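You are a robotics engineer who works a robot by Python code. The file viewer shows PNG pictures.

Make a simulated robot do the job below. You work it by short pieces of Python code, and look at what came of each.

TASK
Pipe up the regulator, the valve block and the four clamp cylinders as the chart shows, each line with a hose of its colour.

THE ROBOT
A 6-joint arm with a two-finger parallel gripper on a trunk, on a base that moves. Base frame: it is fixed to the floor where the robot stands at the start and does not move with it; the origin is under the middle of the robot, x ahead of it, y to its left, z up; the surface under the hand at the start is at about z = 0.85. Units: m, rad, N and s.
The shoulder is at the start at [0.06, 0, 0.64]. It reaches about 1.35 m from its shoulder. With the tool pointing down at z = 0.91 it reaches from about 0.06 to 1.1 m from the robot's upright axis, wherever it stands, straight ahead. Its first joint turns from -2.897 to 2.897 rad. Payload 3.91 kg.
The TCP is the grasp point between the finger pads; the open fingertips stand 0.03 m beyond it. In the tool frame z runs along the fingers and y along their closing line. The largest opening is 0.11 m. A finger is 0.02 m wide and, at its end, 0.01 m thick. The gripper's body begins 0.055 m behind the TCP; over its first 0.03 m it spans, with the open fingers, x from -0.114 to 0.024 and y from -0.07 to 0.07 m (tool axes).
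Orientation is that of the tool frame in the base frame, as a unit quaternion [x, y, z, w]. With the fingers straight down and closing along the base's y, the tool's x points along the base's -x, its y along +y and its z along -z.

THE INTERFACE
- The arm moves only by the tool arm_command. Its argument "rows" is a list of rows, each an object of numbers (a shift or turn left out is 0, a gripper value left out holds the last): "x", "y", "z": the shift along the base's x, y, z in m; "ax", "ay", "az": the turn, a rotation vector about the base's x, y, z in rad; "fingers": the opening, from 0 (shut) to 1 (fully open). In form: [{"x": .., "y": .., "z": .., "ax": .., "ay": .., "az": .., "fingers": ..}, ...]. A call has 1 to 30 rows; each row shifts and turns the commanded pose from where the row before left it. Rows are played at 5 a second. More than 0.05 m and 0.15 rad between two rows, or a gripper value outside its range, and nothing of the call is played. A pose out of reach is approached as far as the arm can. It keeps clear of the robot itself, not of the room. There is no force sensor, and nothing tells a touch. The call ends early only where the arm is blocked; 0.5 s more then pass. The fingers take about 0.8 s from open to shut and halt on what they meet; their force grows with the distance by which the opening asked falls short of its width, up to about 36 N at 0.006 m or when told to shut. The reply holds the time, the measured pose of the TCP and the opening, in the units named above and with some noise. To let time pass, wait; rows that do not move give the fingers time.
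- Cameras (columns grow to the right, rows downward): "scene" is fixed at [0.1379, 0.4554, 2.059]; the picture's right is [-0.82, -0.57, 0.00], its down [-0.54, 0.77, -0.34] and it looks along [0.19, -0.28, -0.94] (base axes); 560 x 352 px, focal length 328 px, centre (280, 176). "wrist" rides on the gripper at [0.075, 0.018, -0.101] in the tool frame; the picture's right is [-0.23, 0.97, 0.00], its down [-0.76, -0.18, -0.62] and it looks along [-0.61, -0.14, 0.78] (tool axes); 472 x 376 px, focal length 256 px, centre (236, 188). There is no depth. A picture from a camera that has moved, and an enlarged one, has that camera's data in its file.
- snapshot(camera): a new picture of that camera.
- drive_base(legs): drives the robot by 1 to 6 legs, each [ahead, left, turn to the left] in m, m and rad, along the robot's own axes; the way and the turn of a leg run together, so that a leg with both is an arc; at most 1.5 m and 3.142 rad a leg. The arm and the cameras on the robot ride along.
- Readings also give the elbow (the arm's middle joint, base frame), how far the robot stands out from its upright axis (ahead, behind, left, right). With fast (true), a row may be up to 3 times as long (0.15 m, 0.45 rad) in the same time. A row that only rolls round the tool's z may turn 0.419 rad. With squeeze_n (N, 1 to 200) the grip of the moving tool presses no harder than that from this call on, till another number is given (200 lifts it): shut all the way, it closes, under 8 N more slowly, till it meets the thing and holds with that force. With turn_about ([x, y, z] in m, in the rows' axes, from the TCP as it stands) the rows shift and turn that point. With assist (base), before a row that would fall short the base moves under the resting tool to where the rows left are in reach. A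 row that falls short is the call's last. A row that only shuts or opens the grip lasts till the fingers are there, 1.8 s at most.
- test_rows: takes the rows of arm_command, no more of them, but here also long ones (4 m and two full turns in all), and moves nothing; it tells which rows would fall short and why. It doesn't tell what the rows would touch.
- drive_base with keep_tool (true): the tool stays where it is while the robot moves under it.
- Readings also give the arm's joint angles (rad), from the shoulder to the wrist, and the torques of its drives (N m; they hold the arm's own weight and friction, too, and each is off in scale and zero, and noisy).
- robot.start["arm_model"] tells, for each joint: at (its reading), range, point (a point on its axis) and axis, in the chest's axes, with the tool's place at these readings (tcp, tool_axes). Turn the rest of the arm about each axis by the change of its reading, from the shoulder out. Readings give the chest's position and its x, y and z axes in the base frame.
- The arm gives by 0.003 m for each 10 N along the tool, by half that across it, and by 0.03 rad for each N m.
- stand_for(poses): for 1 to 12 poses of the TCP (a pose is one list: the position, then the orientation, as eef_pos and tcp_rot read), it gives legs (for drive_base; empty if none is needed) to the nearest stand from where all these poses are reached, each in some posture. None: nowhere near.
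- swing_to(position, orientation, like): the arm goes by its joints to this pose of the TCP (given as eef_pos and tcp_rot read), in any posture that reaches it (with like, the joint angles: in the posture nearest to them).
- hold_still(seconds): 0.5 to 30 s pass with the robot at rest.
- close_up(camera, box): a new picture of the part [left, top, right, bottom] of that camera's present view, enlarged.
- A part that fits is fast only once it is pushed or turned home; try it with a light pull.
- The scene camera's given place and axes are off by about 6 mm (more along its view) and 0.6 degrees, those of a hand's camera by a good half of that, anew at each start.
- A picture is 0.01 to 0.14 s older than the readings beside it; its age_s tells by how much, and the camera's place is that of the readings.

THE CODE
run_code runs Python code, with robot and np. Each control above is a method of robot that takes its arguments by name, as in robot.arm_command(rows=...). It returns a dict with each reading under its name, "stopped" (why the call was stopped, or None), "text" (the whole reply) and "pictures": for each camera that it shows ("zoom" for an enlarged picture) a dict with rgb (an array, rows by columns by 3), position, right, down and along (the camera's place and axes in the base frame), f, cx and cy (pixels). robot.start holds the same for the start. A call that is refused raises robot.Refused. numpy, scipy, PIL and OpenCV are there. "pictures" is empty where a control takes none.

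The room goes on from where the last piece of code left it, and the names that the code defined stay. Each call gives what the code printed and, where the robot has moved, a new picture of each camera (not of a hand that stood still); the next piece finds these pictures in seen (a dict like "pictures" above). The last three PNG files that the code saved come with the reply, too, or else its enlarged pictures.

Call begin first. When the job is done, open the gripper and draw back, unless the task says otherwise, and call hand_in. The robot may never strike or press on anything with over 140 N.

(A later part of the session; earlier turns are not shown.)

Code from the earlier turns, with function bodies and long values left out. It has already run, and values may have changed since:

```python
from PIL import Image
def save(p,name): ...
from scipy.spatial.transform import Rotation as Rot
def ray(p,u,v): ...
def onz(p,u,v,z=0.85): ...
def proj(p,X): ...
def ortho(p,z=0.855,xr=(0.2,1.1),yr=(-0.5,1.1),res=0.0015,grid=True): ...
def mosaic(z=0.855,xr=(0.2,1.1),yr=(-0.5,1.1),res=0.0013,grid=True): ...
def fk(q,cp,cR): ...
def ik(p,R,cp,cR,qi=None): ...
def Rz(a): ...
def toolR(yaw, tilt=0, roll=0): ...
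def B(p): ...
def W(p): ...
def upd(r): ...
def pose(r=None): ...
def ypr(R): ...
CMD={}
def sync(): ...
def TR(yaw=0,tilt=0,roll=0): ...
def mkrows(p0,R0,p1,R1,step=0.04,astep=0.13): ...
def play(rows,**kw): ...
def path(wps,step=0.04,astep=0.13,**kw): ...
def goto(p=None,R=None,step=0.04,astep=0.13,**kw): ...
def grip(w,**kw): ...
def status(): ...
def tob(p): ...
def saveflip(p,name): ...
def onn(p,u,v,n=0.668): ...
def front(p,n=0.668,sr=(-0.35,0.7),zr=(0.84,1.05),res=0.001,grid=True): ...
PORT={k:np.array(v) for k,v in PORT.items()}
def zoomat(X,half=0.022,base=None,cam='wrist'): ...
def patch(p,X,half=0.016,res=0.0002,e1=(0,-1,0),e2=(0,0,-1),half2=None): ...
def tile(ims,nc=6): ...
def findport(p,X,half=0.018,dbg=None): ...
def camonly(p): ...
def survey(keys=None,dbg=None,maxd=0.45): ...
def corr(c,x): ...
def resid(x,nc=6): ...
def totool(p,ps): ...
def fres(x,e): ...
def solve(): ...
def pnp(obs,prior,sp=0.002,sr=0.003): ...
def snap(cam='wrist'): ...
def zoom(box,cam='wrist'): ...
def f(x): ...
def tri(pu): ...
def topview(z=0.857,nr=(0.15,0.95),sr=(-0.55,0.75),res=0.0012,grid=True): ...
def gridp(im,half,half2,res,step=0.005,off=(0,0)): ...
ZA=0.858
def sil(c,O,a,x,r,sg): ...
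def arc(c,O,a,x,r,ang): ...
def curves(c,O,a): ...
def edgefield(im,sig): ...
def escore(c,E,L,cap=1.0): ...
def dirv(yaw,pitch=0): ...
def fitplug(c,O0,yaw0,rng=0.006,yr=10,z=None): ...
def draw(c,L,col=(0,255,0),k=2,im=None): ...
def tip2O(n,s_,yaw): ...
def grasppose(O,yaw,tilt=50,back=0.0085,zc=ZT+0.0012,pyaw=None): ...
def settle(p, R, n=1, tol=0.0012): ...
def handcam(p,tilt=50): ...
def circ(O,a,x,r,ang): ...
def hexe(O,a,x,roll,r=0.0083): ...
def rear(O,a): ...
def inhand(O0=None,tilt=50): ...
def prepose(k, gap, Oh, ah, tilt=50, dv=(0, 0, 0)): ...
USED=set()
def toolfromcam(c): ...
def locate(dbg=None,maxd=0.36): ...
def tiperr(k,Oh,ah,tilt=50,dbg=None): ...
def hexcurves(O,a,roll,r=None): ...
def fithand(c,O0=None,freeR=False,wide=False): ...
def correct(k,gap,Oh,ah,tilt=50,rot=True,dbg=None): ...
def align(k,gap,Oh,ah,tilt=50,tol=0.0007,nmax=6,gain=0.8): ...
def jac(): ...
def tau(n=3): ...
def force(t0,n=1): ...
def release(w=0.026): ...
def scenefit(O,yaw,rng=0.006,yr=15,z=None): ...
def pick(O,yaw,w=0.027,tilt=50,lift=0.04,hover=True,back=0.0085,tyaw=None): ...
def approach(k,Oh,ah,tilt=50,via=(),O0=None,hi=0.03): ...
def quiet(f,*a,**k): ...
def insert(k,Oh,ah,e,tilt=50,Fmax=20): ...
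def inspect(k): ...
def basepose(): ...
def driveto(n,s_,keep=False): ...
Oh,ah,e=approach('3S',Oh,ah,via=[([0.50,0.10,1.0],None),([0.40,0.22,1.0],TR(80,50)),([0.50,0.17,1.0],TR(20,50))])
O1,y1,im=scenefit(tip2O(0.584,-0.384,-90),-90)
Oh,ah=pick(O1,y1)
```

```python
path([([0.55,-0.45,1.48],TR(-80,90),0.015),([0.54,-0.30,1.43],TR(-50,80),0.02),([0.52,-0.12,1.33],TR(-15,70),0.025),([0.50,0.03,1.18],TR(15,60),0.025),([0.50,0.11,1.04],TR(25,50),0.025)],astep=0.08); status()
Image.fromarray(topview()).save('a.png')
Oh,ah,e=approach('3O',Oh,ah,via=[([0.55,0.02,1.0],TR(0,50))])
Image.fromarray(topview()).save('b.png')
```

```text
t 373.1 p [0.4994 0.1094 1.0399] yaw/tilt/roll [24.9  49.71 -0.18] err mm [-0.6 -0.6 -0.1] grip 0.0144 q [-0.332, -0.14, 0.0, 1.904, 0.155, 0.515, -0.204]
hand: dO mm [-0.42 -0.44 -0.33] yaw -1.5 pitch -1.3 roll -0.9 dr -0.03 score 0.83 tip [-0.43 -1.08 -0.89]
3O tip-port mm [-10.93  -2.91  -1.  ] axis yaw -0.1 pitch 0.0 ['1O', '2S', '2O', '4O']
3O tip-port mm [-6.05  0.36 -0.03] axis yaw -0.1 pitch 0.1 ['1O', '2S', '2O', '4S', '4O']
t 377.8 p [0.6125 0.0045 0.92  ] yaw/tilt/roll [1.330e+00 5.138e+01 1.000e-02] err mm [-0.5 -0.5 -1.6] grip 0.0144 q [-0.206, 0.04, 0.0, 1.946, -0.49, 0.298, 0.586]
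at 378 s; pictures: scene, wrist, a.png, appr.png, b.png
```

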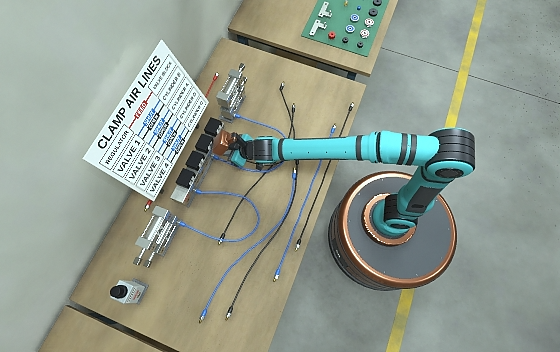

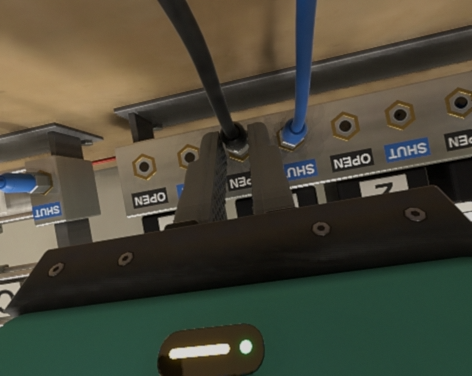

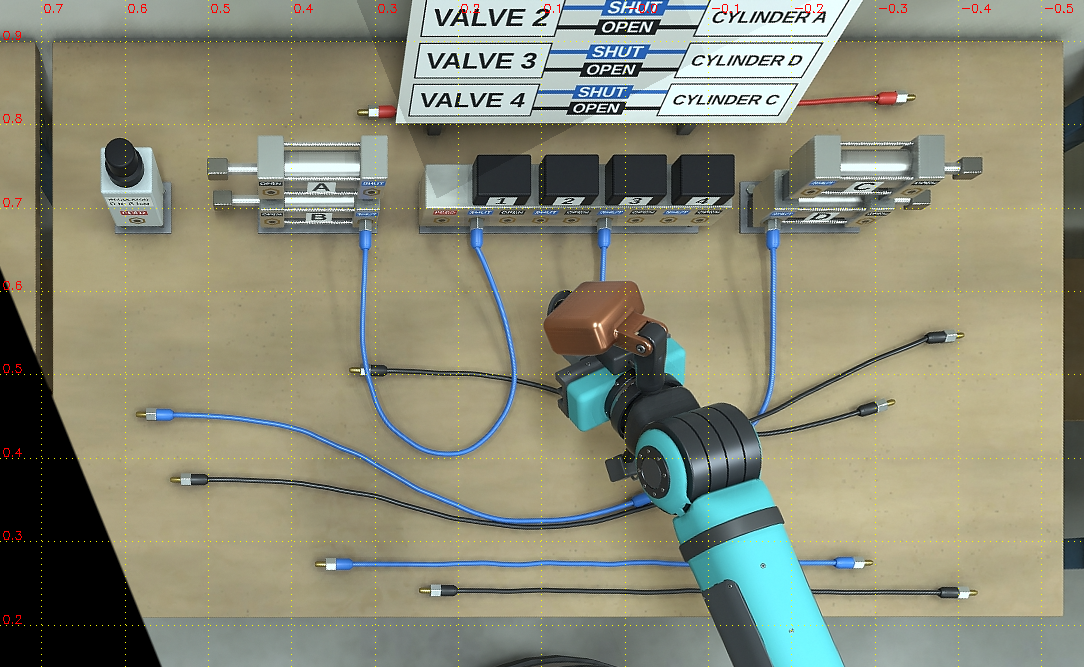

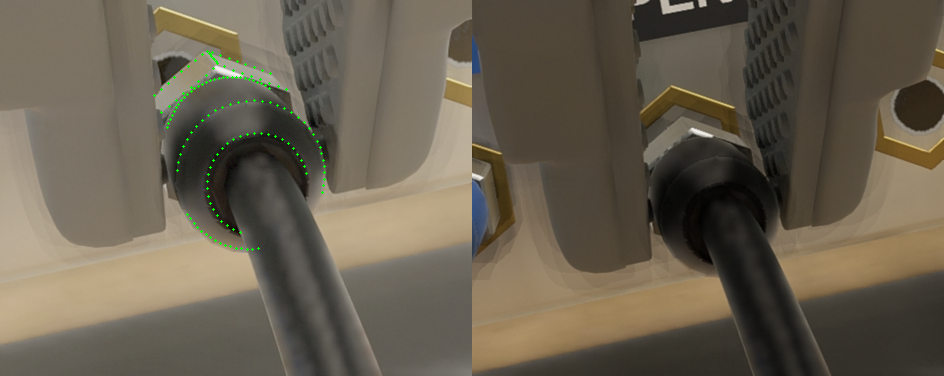

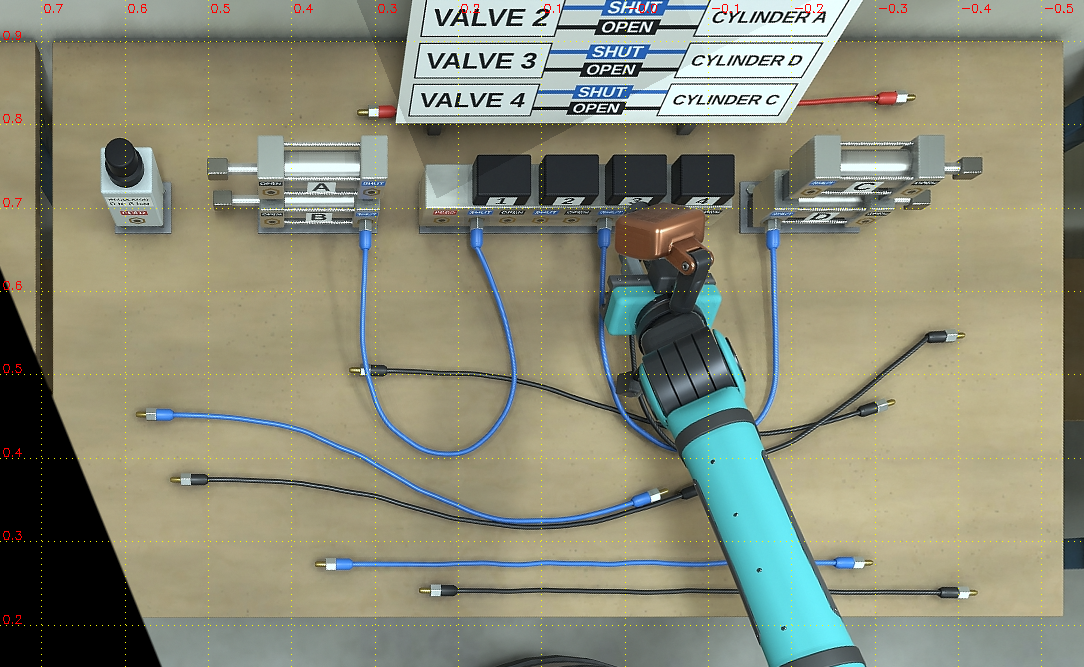

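```python
if insert('3O',Oh,ah,e):
    release(0.022); USED.add('3O'); inspect('3O')
    goto([0.5,0.0,1.10]); goto([0.40,-0.10,1.10],TR(-50,50))
    O1,y1,im=scenefit([0.545,-0.383,ZA],-88)
    Image.fromarray(im).save('b.png')
```

```text
cmd   9.0  F [-1.1 -0.7  1.7]  tip [ 2.4 -0.5  0.7] yaw -0.1 pitch -0.1
  cmd  13.0  F [1.9 2.6 0.9]  tip [ 5.8 -0.4  0.6] yaw -0.3 pitch -0.0
  cmd  16.0  F [7.3 3.  1.3]  tip [ 7.6 -0.4  0.6] yaw -0.4 pitch -0.3
  cmd  19.0  F [11.1  3.   1.4]  tip [ 8.6 -0.4  0.6] yaw -0.3 pitch -0.4
  cmd  22.0  F [8.8 3.9 1.9]  tip [12.1 -0.4  0.6] yaw -0.4 pitch -0.4
  cmd  24.0  F [10.8  3.   4.2]  tip [13.2 -0.4  0.5] yaw -0.4 pitch -0.7
  cmd  26.0  F [16.9  3.6  2.9]  tip [13.2 -0.5  0.5] yaw -0.4 pitch -0.8
  cmd  28.0  F [22.6  1.6  4.4]  tip [14.  -0.5  0.1] yaw -0.3 pitch -1.1
  cmd  20.9  F [-0.6  0.8  0.9]  tip [14.  -0.5  0.2] yaw -0.4 pitch -0.0
  cmd  19.4  F [-4.3  1.7  0.4]  tip [14.  -0.5  0.2] yaw -0.3 pitch 0.2
  cmd  17.9  F [-8.2  3.   0.3]  tip [14.  -0.5  0.2] yaw -0.3 pitch 0.3
  cmd  19.9  F [-3.9  2.8  2.6]  tip [14.  -0.6  0.2] yaw -0.3 pitch -0.0
3O HOLDS
scene [ 0.5465 -0.3813  0.858 ] -86.5 0.89
at 397 s; pictures: scene, wrist, insp.png, b.png
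```

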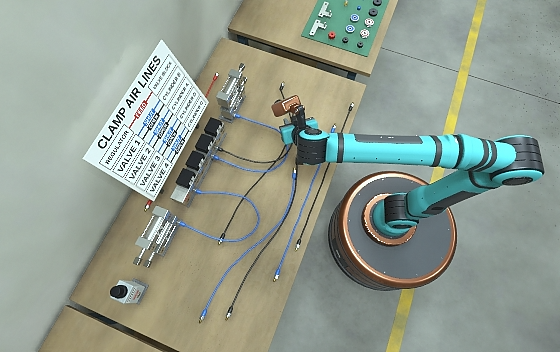

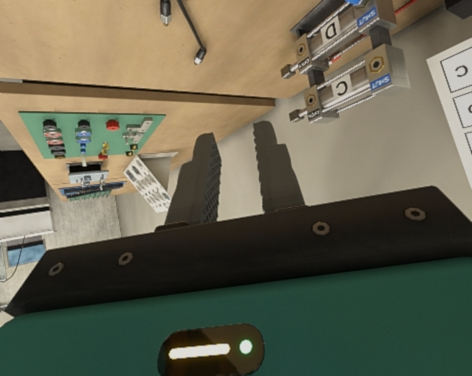

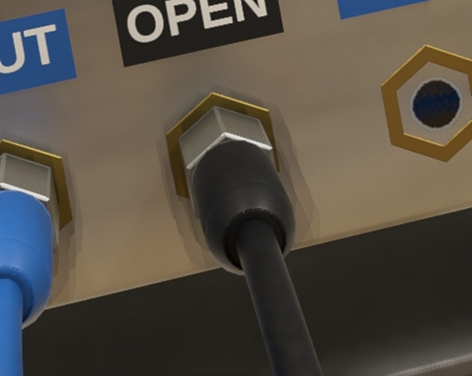

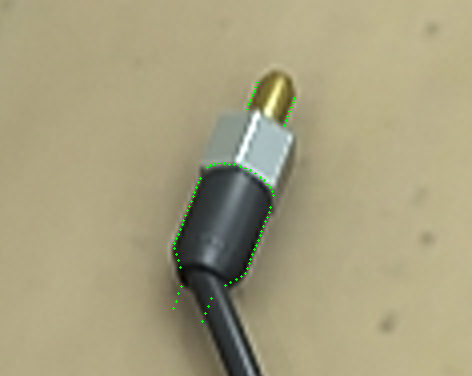

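```python
def approach2(k,Oh,ah,tilt=50,via=(),O0=None,hi=0.03):
    dv=np.array([0,0.0015,-0.0075])
    p,R=prepose(k,0.010,Oh,ah,tilt,dv)
    path(list(via)+[(p+[-0.04,0,hi],R)],step=0.03,astep=0.1)
    path([(p+[-0.02,0,0],R,0.02),(p,R,0.012)]); upd(robot.hold_still(seconds=0.5))
    Oh,ah,im=inhand(O0,tilt)
    offs=[]
    for i in range(3):
        dbg=[]; t,Rm,ks=locate(dbg); A=Rm@TR(0,tilt).T; a=A@ah; a/=np.linalg.norm(a); e=t+A@(Oh+0.025*ah)-PORT[k]
        print(k,'tip-port',(e*1000).round(2),'yaw %.1f pitch %.1f'%(np.degrees(a[1]),np.degrees(a[2])),ks)
        R=CMD['R']; p=CMD['p'].copy()
        if np.degrees(np.hypot(a[1],a[2]))>1.0:
            A=Rot.align_vectors([[1,0,0]],[a])[0].as_matrix(); tv=R@TR(0,tilt).T@(Oh+0.025*ah); p=p+tv-A@tv; R=A@R; offs=[]
        if ks: offs.append(p-e)
        if i<2: goto(p+np.array([-0.010,0,0])+dv-e+[0,0,-0.001*(1-i)],R,step=0.01); upd(robot.hold_still(seconds=0.5))
    if not offs: raise RuntimeError('port not seen')
    print('aims',(np.array(offs)*1000).round(1))
    goto(np.mean(offs,0)+[-0.005,0,0],R,step=0.005); upd(robot.hold_still(seconds=0.5))
    e,a=tiperr(k,Oh,ah,tilt); status()
    z=zoom([195,100,275,180]); c=handcam(z,tilt)
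    # where the port's rim should appear if the tip is centred 5 mm before it
    Pc=Oh+0.030*ah; V=circ(Pc,ah,0,0.0105,np.radians([-60,0,60])); tt=np.linspace(0,1,12)[:,None]
    im2=draw(c,[V[0]*(1-tt)+V[1]*tt,V[1]*(1-tt)+V[2]*tt],k=1)[::-1,::-1]
    Image.fromarray(tile([im,im2,tile(dbg,3)],3)).save('appr.png')
    return Oh,ah,np.array([-0.005,0,0])
Oh,ah=pick(O1,y1); status()
Oh,ah,e=approach2('DO',Oh,ah,via=[([0.54,-0.36,0.99],TR(-60,50)),([0.56,-0.30,0.98],TR(-10,50))])
Image.fromarray(topview()).save('b.png')
```

```text
offset [-0.4 -0.8 -1.3] final [-0.7 -2.8  0.3]
grip 0.015
grip 0.015
hand: dO mm [-0.37 -0.49 -0.77] yaw 0.0 pitch 1.6 roll -1.6 dr -0.00 score 0.82 tip [-0.38 -0.49 -0.09]
t 405.0 p [ 0.5471 -0.3547  0.9166] yaw/tilt/roll [-8.671e+01  4.974e+01  8.000e-02] err mm [ 1.7  0.8 -3.4] grip 0.015 q [0.117, 0.162, 0.0, 1.798, -0.944, 1.189, 1.775]
hand: dO mm [ 0.21 -0.5  -1.1 ] yaw -2.5 pitch 1.2 roll -1.5 dr 0.03 score 0.80 tip [ 0.18 -1.58 -0.59]
no ports seen
DO tip-port [-9.94 -1.22 -8.77] yaw -2.8 pitch -0.4 []
DO tip-port [-9.16  1.04 -8.88] yaw 0.2 pitch -0.2 ['DO']
DO tip-port [-8.3   1.02 -7.54] yaw 0.2 pitch -0.3 ['DO']
aims [[ 620.  -263.6  920. ]
 [ 618.3 -263.1  920.1]]
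no ports seen
DO tip-port mm [-4.72 -0.68 -0.07] axis yaw 0.1 pitch -0.3 []
t 414.1 p [ 0.6159 -0.266   0.9187] yaw/tilt/roll [ 2.73 48.61 -0.15] err mm [ 1.8 -2.7 -1.3] grip 0.015 q [0.251, 0.063, 0.0, 1.909, 0.588, 0.405, -0.752]
at 414 s; pictures: scene, wrist, pick.png, appr.png, b.png
```

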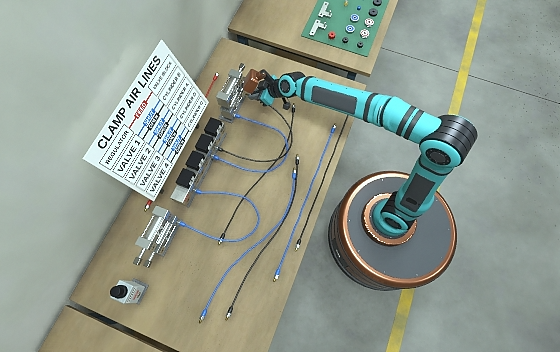

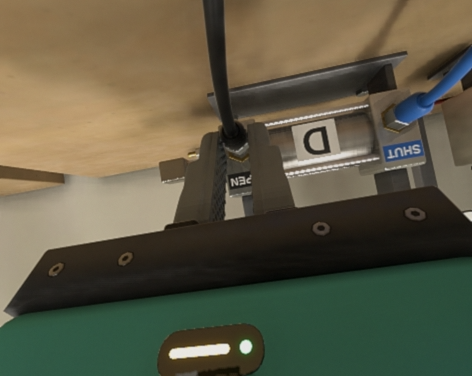

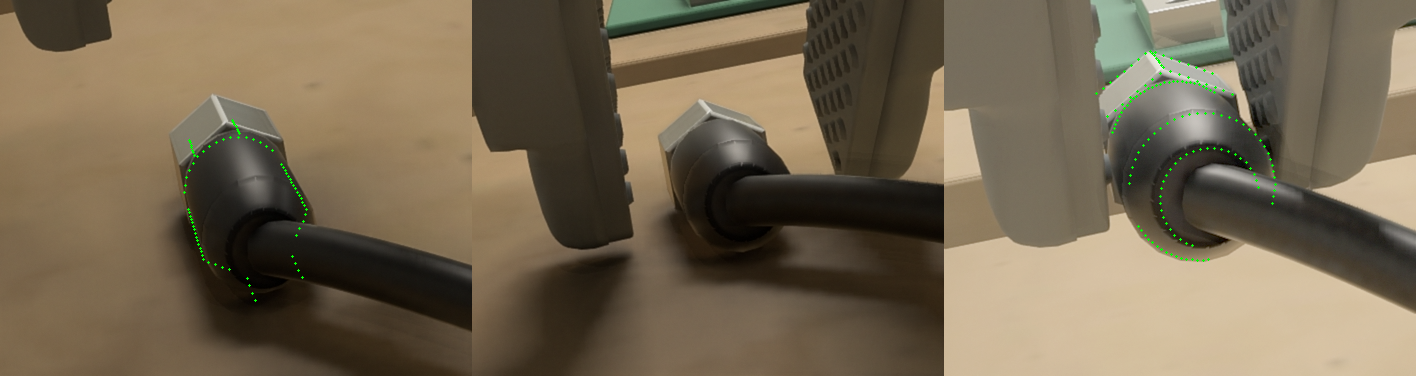

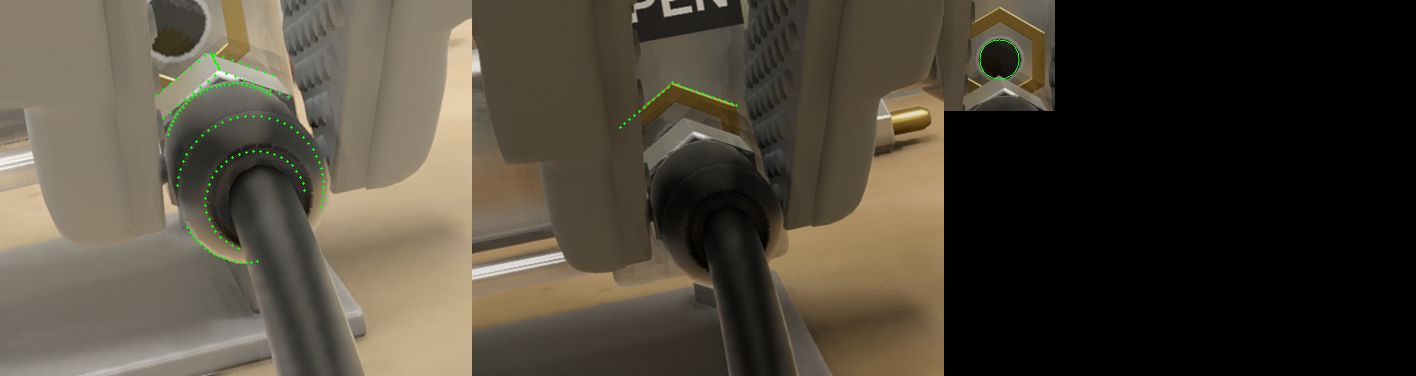

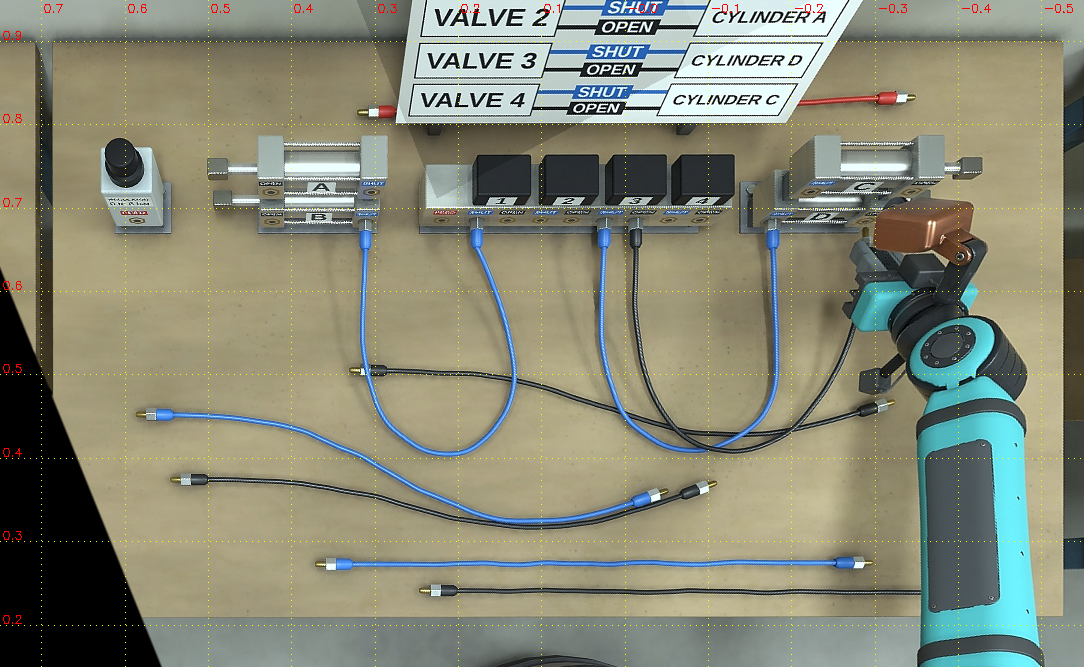

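```python
if insert('DO',Oh,ah,e):
    release(0.024); USED.add('DO'); inspect('DO')
    goto([0.5,-0.25,1.10]); goto([0.36,-0.05,1.12],TR(-50,50))
    Image.fromarray(topview()).save('b.png')
```

```text
cmd   8.0  F [-1.3 -0.2  0.8]  tip [ 3.7  1.1 -0.6] yaw 0.2 pitch -0.2
  cmd  12.0  F [-0.1  1.5  0.7]  tip [ 4.6 -0.   0.6] yaw 0.1 pitch -0.2
  cmd  15.0  F [3.6 4.  0. ]  tip [ 8.2 -0.5  1.1] yaw -0.1 pitch -0.4
  cmd  18.0  F [4.3 3.7 1.3]  tip [10.3 -0.5 -0.6] yaw -0.1 pitch -0.6
  cmd  20.0  F [7.2 4.4 1.6]  tip [10.3 -0.9 -0.4] yaw -0.1 pitch -0.7
  cmd  22.0  F [12.4  2.7  1.8]  tip [11.5 -0.  -0.7] yaw -0.1 pitch -0.9
  cmd  24.0  F [9.2 2.7 4.8]  tip [15.2 -1.5  0.7] yaw -0.0 pitch -0.9
  cmd  26.0  F [11.7  3.3  5.2]  tip [16.3 -0.1 -0.6] yaw -0.0 pitch -0.7
  cmd  28.0  F [18.1  2.   6.6]  tip [16.5 -0.1 -0.6] yaw 0.1 pitch -0.6
  cmd  30.0  F [25.7  0.9  5.6]  tip [15.4  0.1 -0.4] yaw 0.2 pitch -0.6
  cmd  22.0  F [0.4 4.4 1.2]  tip [14.1 -0.9 -0.1] yaw -0.2 pitch -0.3
  cmd  20.5  F [-5.9  4.7  0.4]  tip [16.5 -1.   0.6] yaw -0.2 pitch 0.0
  cmd  19.0  F [-10.1   5.5  -0. ]  tip [16.4 -0.5 -1.2] yaw -0.2 pitch 0.1
  cmd  21.5  F [-1.4  2.2  2. ]  tip [15.   0.3 -1. ] yaw 0.0 pitch -0.2
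DO HOLDS
at 436 s; pictures: scene, wrist, insp.png, b.png
```

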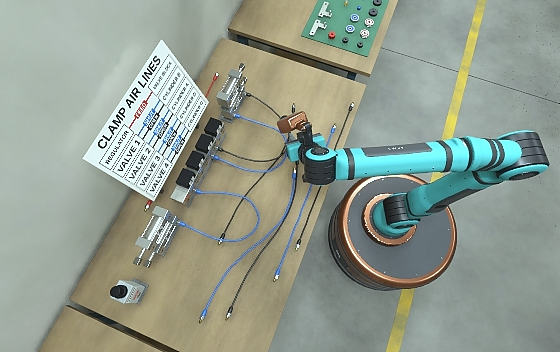

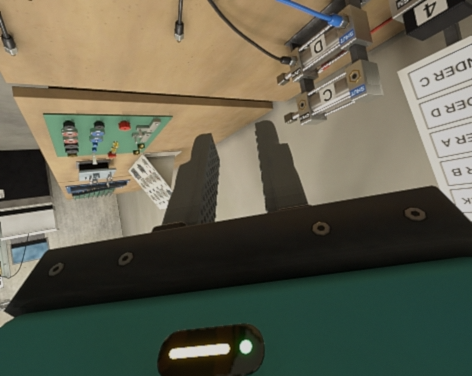

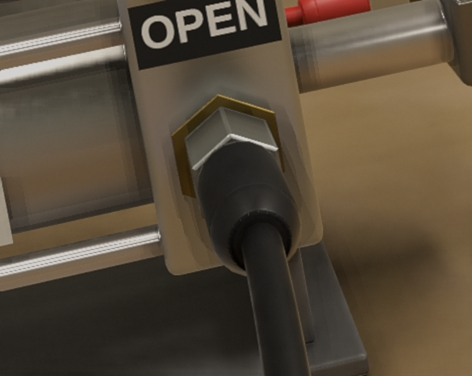

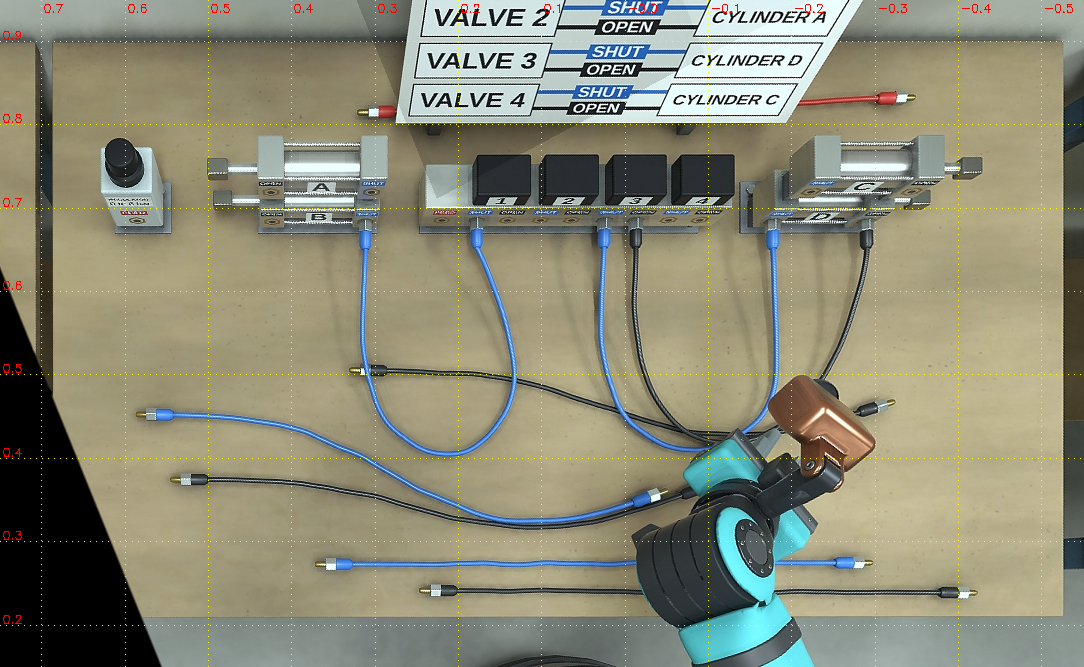

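```python
goto([0.33,-0.02,1.12],TR(-60,50))
O1,y1,im=scenefit([0.462,-0.30,ZA],-75)
goto([0.42,-0.2,1.06],TR(-70,50))
Oh,ah=pick(O1,y1,lift=0.025); status()
path([([0.53,-0.40,0.92],TR(-80,50),0.02),([0.56,-0.62,0.94],TR(-85,50),0.02)]); status()
Image.fromarray(topview()).save('b.png')
```

```text
scene [ 0.4614 -0.2985  0.858 ] -73.0 0.96
offset [ 0.2 -1.7  0. ] final [ 0.4 -0.  -0.6]
grip 0.0148
grip 0.0148
hand: dO mm [ 0.37 -0.23  0.09] yaw -0.9 pitch -0.1 roll -3.6 dr 0.00 score 0.83 tip [ 0.37 -0.6   0.06]
t 445.7 p [ 0.4529 -0.274   0.903 ] yaw/tilt/roll [-73.11  49.61  -0.26] err mm [-0.9 -1.1 -0.6] grip 0.0148 q [0.003, -0.047, 0.0, 2.068, -0.984, 1.066, 1.754]
t 451.1 p [ 0.5589 -0.6231  0.9392] yaw/tilt/roll [-84.94  49.92   0.14] err mm [-1.1 -3.1 -0.8] grip 0.0148 q [0.473, 0.293, 0.0, 1.58, -0.923, 0.948, 1.454]
at 451 s; pictures: scene, wrist, pick.png, b.png
```

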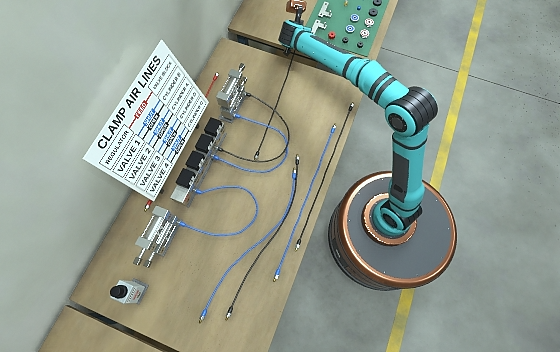

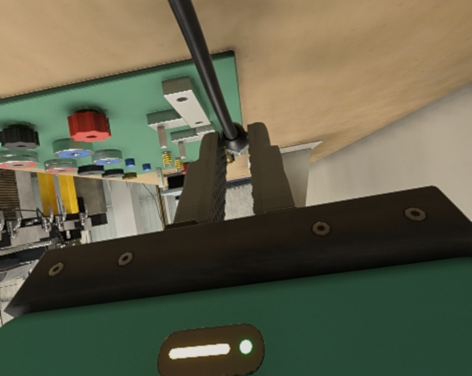

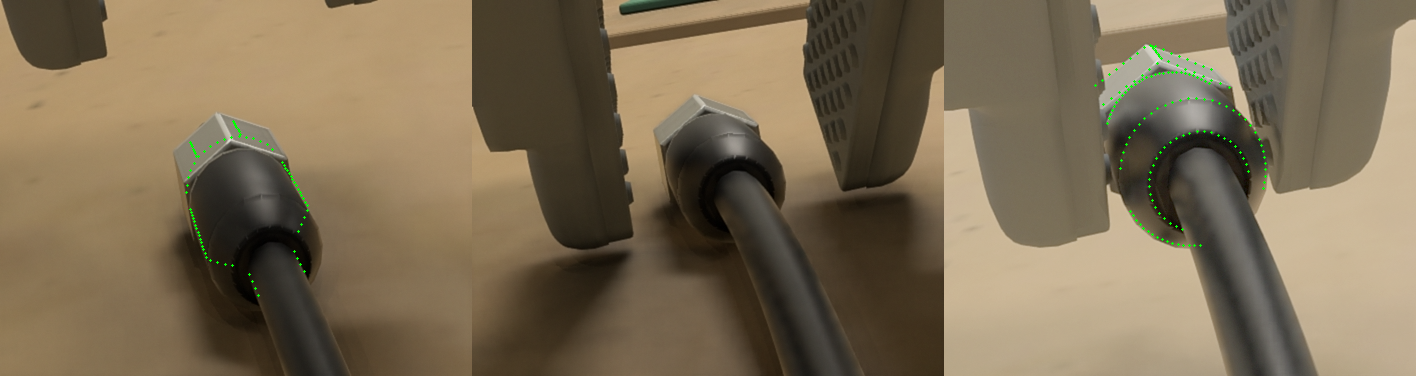

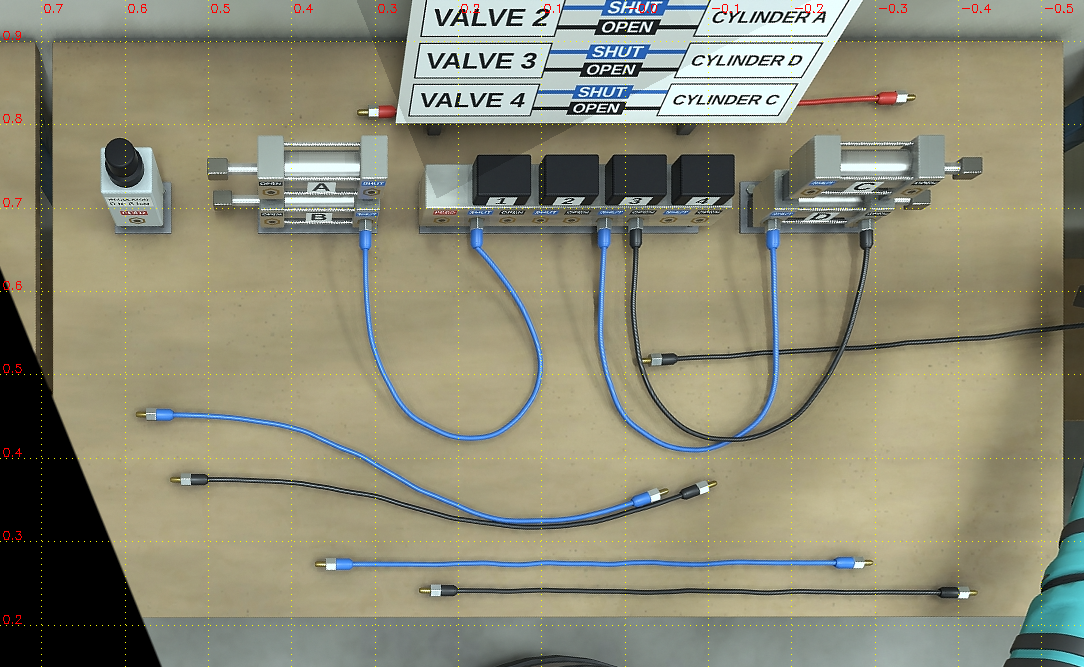

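```python
path([([0.57,-0.70,1.08],TR(-90,55),0.02),([0.55,-0.70,1.28],TR(-90,70),0.02)]); status()
Image.fromarray(topview(nr=(0.3,0.8),sr=(-0.6,0.3))).save('a.png')
path([([0.55,-0.60,1.40],TR(-90,80),0.02),([0.55,-0.50,1.48],TR(-90,90),0.015)]); upd(robot.hold_still(seconds=2)); status()
Image.fromarray(topview(nr=(0.3,0.8),sr=(-0.6,0.3))).save('b.png')
```

```text
t 455.5 p [ 0.5488 -0.7003  1.2784] yaw/tilt/roll [-9.030e+01  6.989e+01 -3.000e-02] err mm [-1.2 -0.3 -1.6] grip 0.0148 q [0.52, 0.361, 0.0, 0.967, -1.072, 1.19, 1.141]
t 462.2 p [ 0.5496 -0.5019  1.4801] yaw/tilt/roll [-90.11  89.7    0.38] err mm [-0.4 -1.9  0.1] grip 0.0148 q [0.253, 0.321, 0.0, 0.763, -1.445, 1.349, 1.079]
at 463 s; pictures: scene, wrist, a.png, b.png
```

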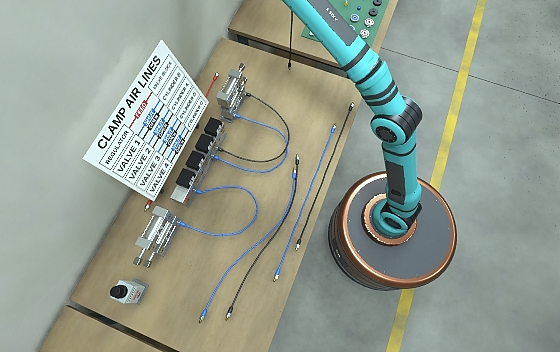

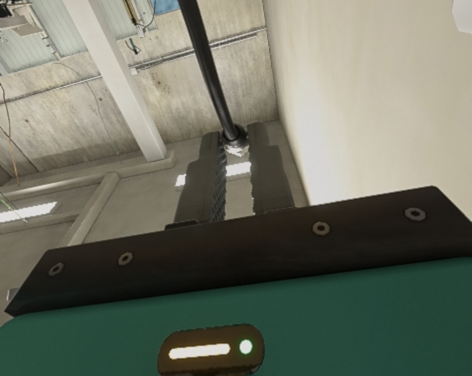

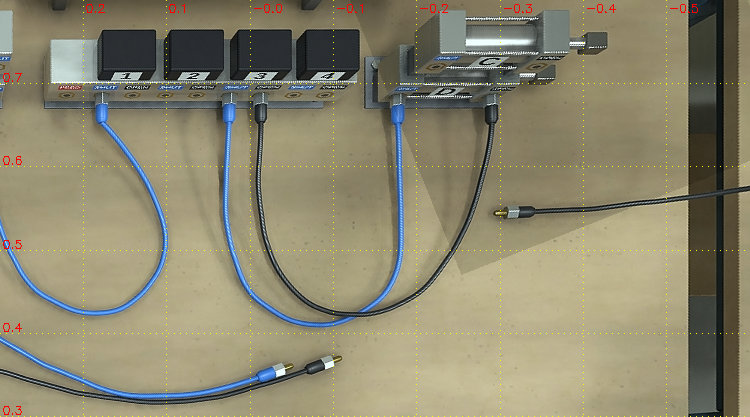

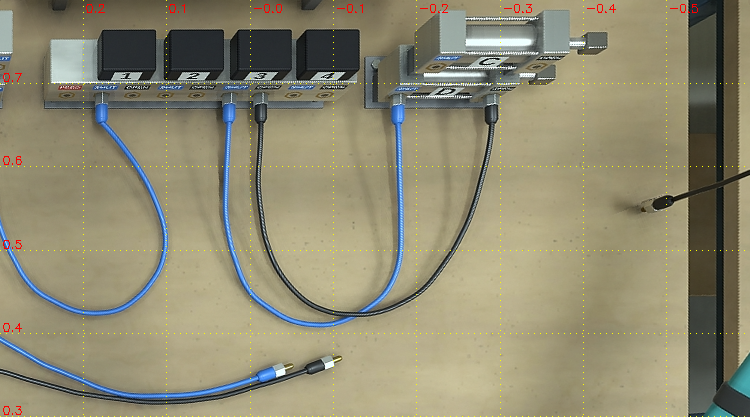

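```python
path([([0.50,-0.46,1.48],TR(-80,90),0.015),([0.50,-0.31,1.43],TR(-50,80),0.02),([0.50,-0.14,1.33],TR(-15,70),0.025),([0.50,0.0,1.18],TR(15,60),0.025),([0.50,0.075,1.04],TR(25,50),0.025)],astep=0.08); status()
Oh,ah,e=approach('4O',Oh,ah,via=[([0.55,-0.05,1.0],TR(0,50))])
Image.fromarray(topview()).save('b.png')
```

```text
t 472.2 p [0.4959 0.0745 1.041 ] yaw/tilt/roll [24.67 49.69 -0.07] err mm [-4.1 -0.5  1. ] grip 0.0148 q [-0.265, -0.164, 0.0, 1.925, 0.248, 0.532, -0.326]
hand: dO mm [-0.68 -0.32  0.22] yaw -1.1 pitch -0.3 roll -2.0 dr 0.00 score 0.80 tip [-0.69 -0.81  0.09]
4O tip-port mm [-14.9   -4.28   0.14] axis yaw -0.6 pitch -0.3 ['2O', '4S']
4O tip-port mm [-6.51  0.61  0.13] axis yaw -0.7 pitch -0.3 ['2O', '4S']
t 477.0 p [ 0.6137 -0.0698  0.921 ] yaw/tilt/roll [ 0.55 49.95  0.17] err mm [-1.6 -2.1 -0.1] grip 0.0148 q [-0.086, 0.028, 0.0, 1.953, -0.197, 0.291, 0.239]
at 477 s; pictures: scene, wrist, appr.png, b.png
```

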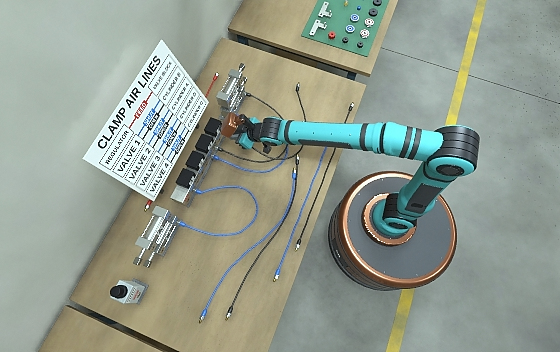

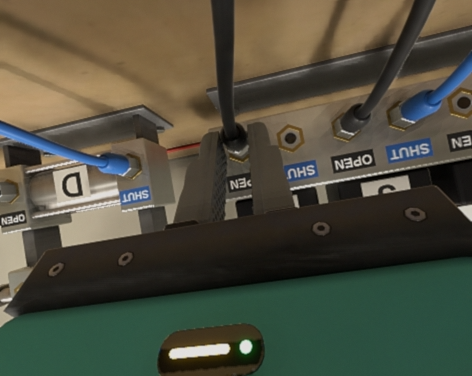

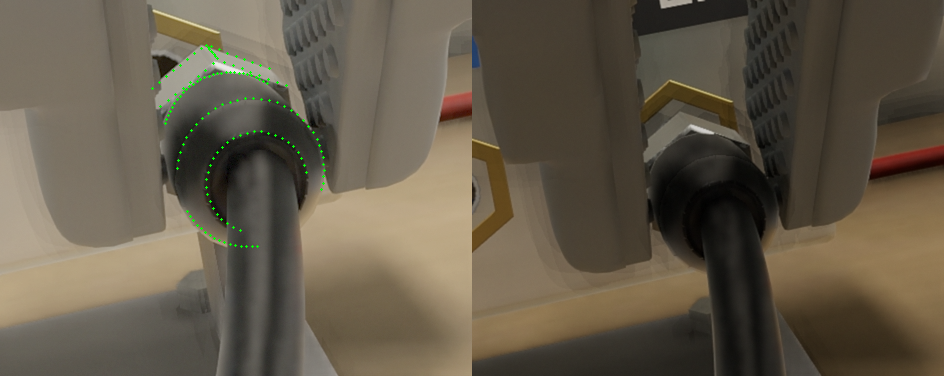

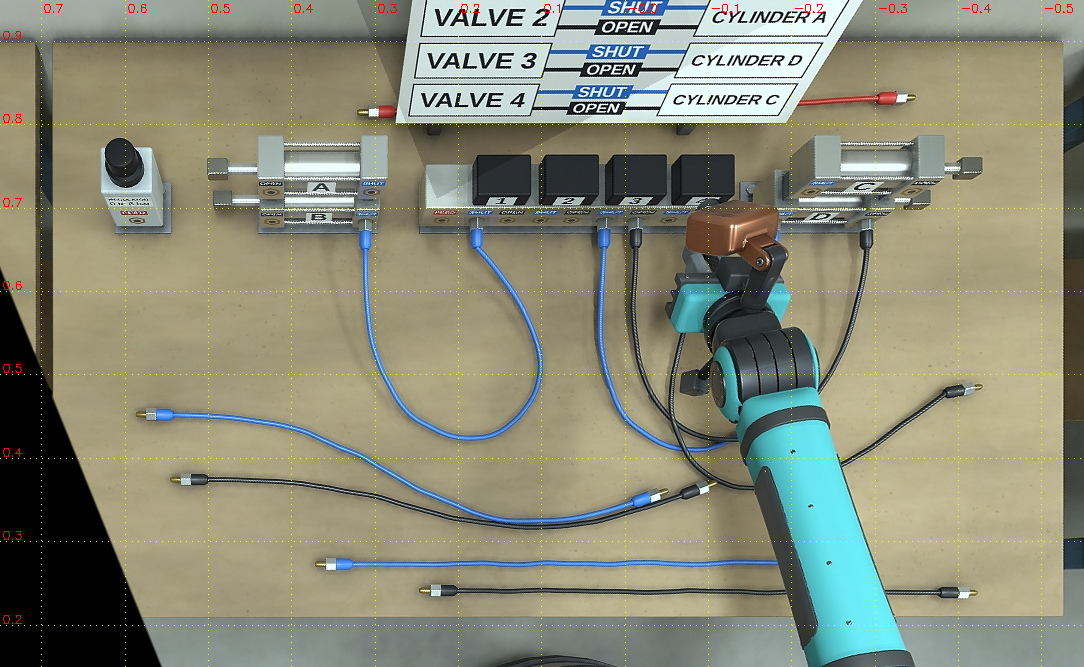

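```python
if insert('4O',Oh,ah,e):
    release(0.022); USED.add('4O'); inspect('4O')
    goto([0.5,-0.07,1.10]); goto([0.40,-0.12,1.10],TR(-50,50))
    O1,y1,im=scenefit([0.483,-0.404,ZA],-80)
    Image.fromarray(im).save('b.png')
```

```text
cmd   9.5  F [ 0.  -0.4  0.3]  tip [ 0.7 -0.5  0.1] yaw -0.6 pitch -0.3
  cmd  13.5  F [1.8 1.5 3.1]  tip [ 6.6 -0.2 -0.3] yaw -0.8 pitch -0.5
  cmd  16.5  F [7.5 2.8 2.2]  tip [ 6.8 -0.4 -0. ] yaw -0.8 pitch -0.6
  cmd  19.5  F [12.4  2.3  2.5]  tip [ 8.2 -0.4 -0.1] yaw -0.7 pitch -0.8
  cmd  22.5  F [9.8 3.2 2. ]  tip [11.6 -0.3 -0.2] yaw -0.8 pitch -0.8
  cmd  24.5  F [13.9  3.2 -0.1]  tip [11.9 -0.5 -0. ] yaw -0.8 pitch -0.7
  cmd  26.5  F [20.7  4.   2.3]  tip [12.4 -0.5 -0.3] yaw -0.8 pitch -1.1
  cmd  19.9  F [1.  2.6 1. ]  tip [13.2 -0.4 -0.3] yaw -0.9 pitch -0.4
  cmd  18.4  F [-4.5  2.3  0.3]  tip [12.9 -0.4 -0.3] yaw -0.7 pitch -0.2
  cmd  16.9  F [-10.8   2.3   1.9]  tip [13.4 -0.4 -0.4] yaw -0.8 pitch -0.1
  cmd  19.6  F [-2.   4.4  2.4]  tip [12.8 -0.4 -0.3] yaw -0.9 pitch -0.3
4O HOLDS
scene [ 0.4821 -0.4023  0.858 ] -79.2 0.84
at 496 s; pictures: scene, wrist, insp.png, b.png
```

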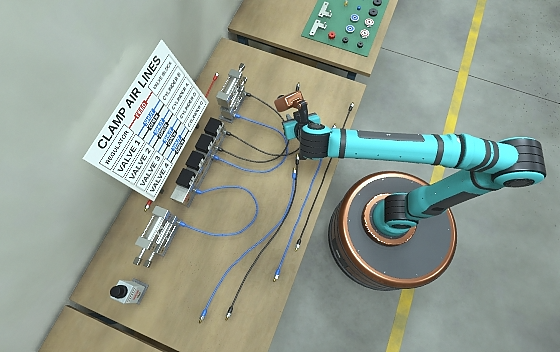

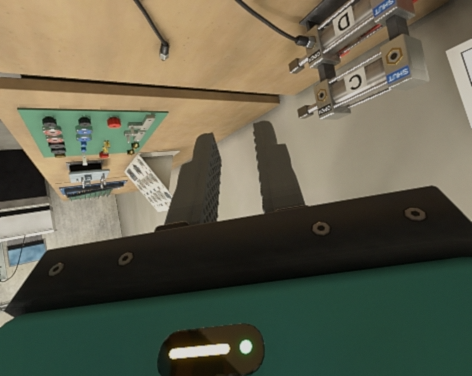

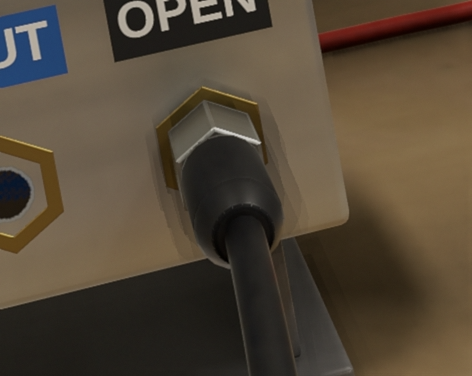

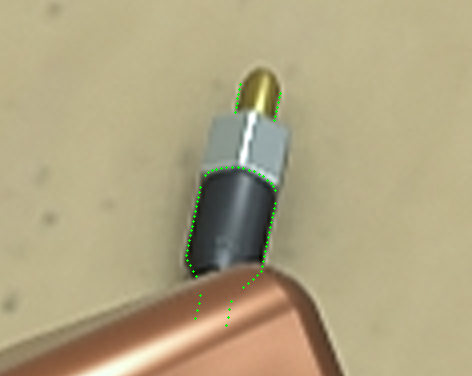

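```python
Oh,ah=pick(O1,y1); status()
Oh,ah,e=approach2('CO',Oh,ah,via=[([0.50,-0.37,1.02],TR(-55,50)),([0.55,-0.30,1.04],TR(-10,50))])
Image.fromarray(topview()).save('b.png')
```

```text
offset [-1.2 -0.5  1.7] final [-0.6  0.7 -2. ]
grip 0.0149
grip 0.0149
hand: dO mm [-1.2  -0.09  1.51] yaw 0.2 pitch 0.1 roll 0.6 dr -0.00 score 0.82 tip [-1.2   0.01  1.54]
t 503.9 p [ 0.4781 -0.3779  0.9159] yaw/tilt/roll [-79.47  49.92   0.22] err mm [-0.5 -0.7 -1.1] grip 0.0149 q [0.175, 0.03, 0.0, 1.96, -0.983, 1.035, 1.696]
hand: dO mm [-0.06 -0.13  0.98] yaw 0.0 pitch 0.7 roll -0.6 dr 0.01 score 0.82 tip [-0.07 -0.12  1.3 ]
CO tip-port [-11.28  -0.36  -7.64] yaw -0.7 pitch 0.6 ['CS']
CO tip-port [-9.9   1.74 -8.22] yaw -0.7 pitch 0.7 ['CS', 'CO']
CO tip-port [-10.64   1.01  -7.92] yaw 0.0 pitch -0.2 ['CS', 'CO']
aims [[ 622.6 -263.7 1001.2]
 [ 623.2 -263.2 1001.7]]
CO tip-port mm [-5.14  0.14  0.16] axis yaw -0.1 pitch -0.3 ['CS']
t 512.4 p [ 0.6154 -0.2646  1.0023] yaw/tilt/roll [3.000e-02 4.903e+01 2.600e-01] err mm [-2.4 -1.2  0.8] grip 0.0149 q [0.241, 0.023, 0.0, 1.801, 0.387, 0.506, -0.499]
at 512 s; pictures: scene, wrist, pick.png, appr.png, b.png
```

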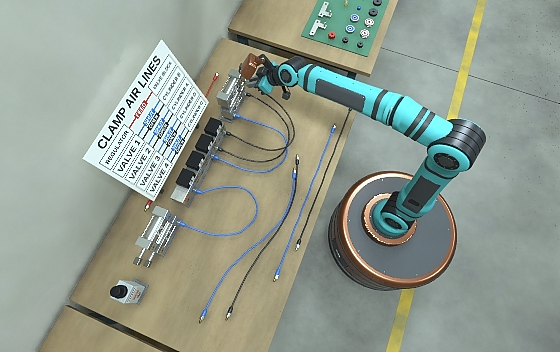

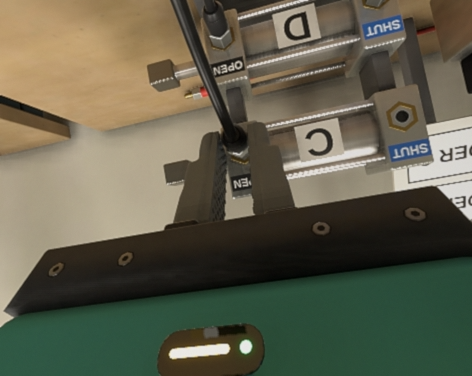

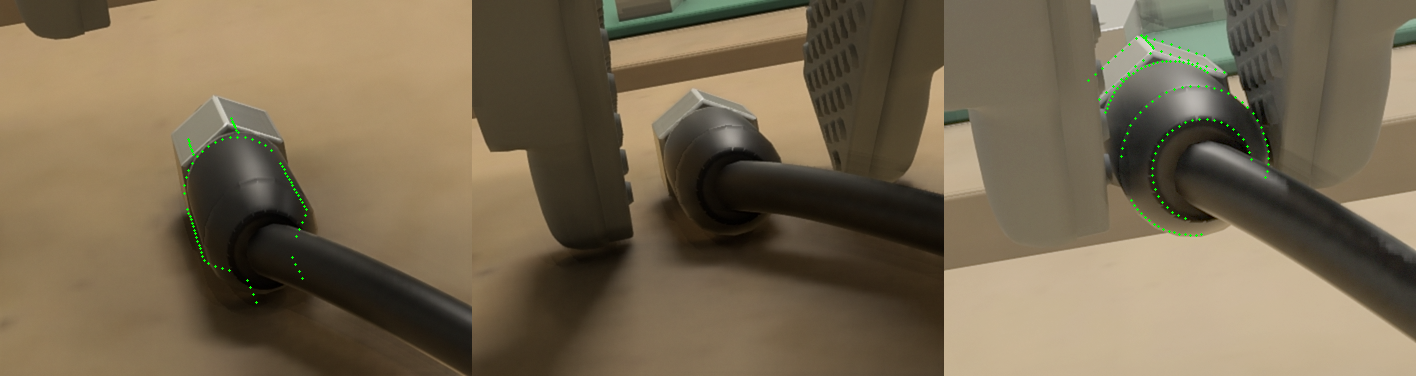

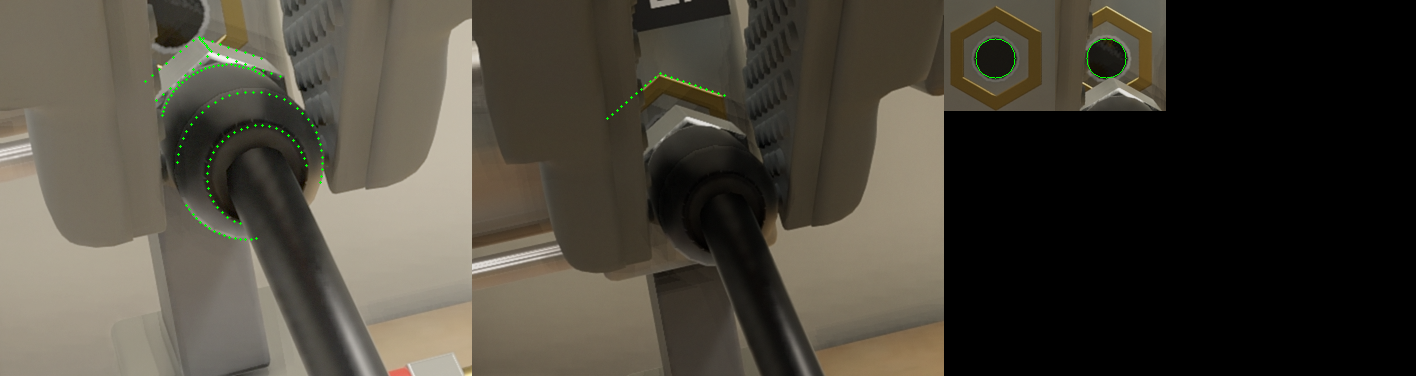

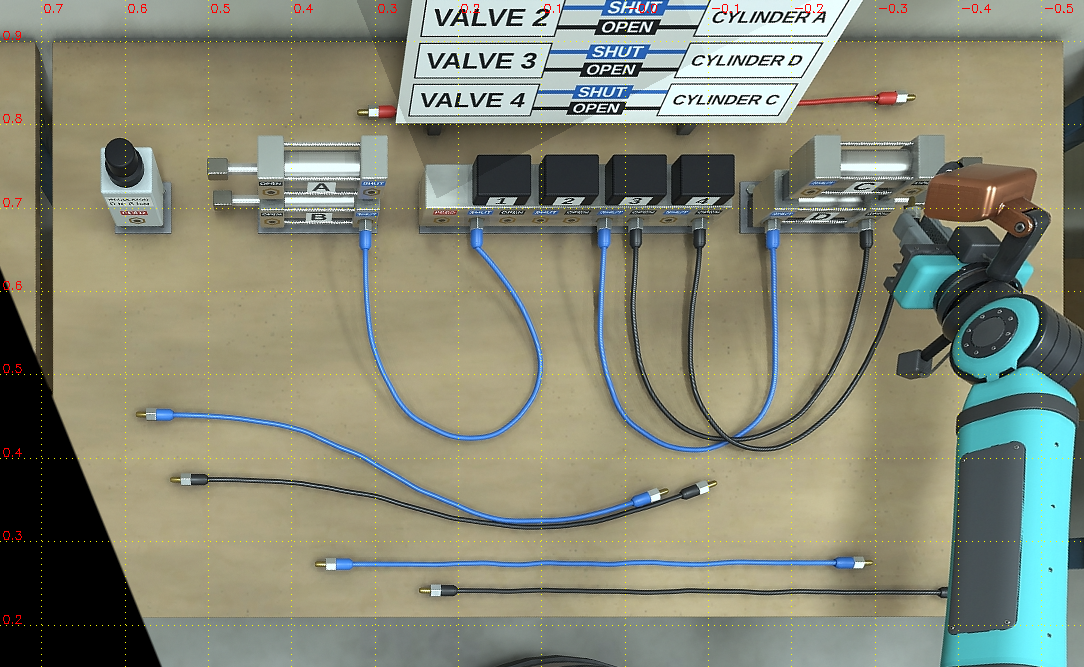

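```python
if insert('CO',Oh,ah,e):
    release(0.024); USED.add('CO'); inspect('CO')
    goto([0.5,-0.25,1.14]); goto([0.42,0.05,1.12],TR(-60,50))
    Image.fromarray(topview()).save('b.png')
```

```text
cmd   8.0  F [-0.1  1.1 -0.3]  tip [ 2.6 -0.  -0.5] yaw -0.1 pitch -0.3
  cmd  12.0  F [ 2.3  0.3 -0.5]  tip [ 5.9  0.1 -0.3] yaw 0.0 pitch -0.4
  cmd  15.0  F [6.  0.8 0.5]  tip [ 7.4 -0.2 -0.4] yaw -0.1 pitch -0.6
  cmd  18.0  F [12.7  0.8  2.1]  tip [ 9.6  0.1 -0.3] yaw 0.0 pitch -0.9
  cmd  20.0  F [8.5 0.7 3.9]  tip [11.3 -0.5 -0.2] yaw -0.2 pitch -0.9
  cmd  22.0  F [13.  -0.1  1.9]  tip [13.2 -0.2 -0.4] yaw 0.0 pitch -0.8
  cmd  24.0  F [19.9 -1.9  2.9]  tip [13.3 -0.2 -0.5] yaw 0.1 pitch -1.0
  cmd  26.0  F [26.1 -0.6  3.3]  tip [13.3 -0.3 -0.4] yaw 0.1 pitch -1.4
  cmd  17.9  F [0.4 0.8 0.9]  tip [13.6 -0.2 -0.6] yaw -0.0 pitch -0.4
  cmd  16.4  F [-8.   0.2 -0.8]  tip [13.3 -0.4 -0.2] yaw 0.1 pitch 0.1
  cmd  18.3  F [-0.4  0.8  2.6]  tip [14.3  0.2 -0.7] yaw 0.0 pitch -0.4
CO HOLDS
at 531 s; pictures: scene, wrist, insp.png, b.png
```

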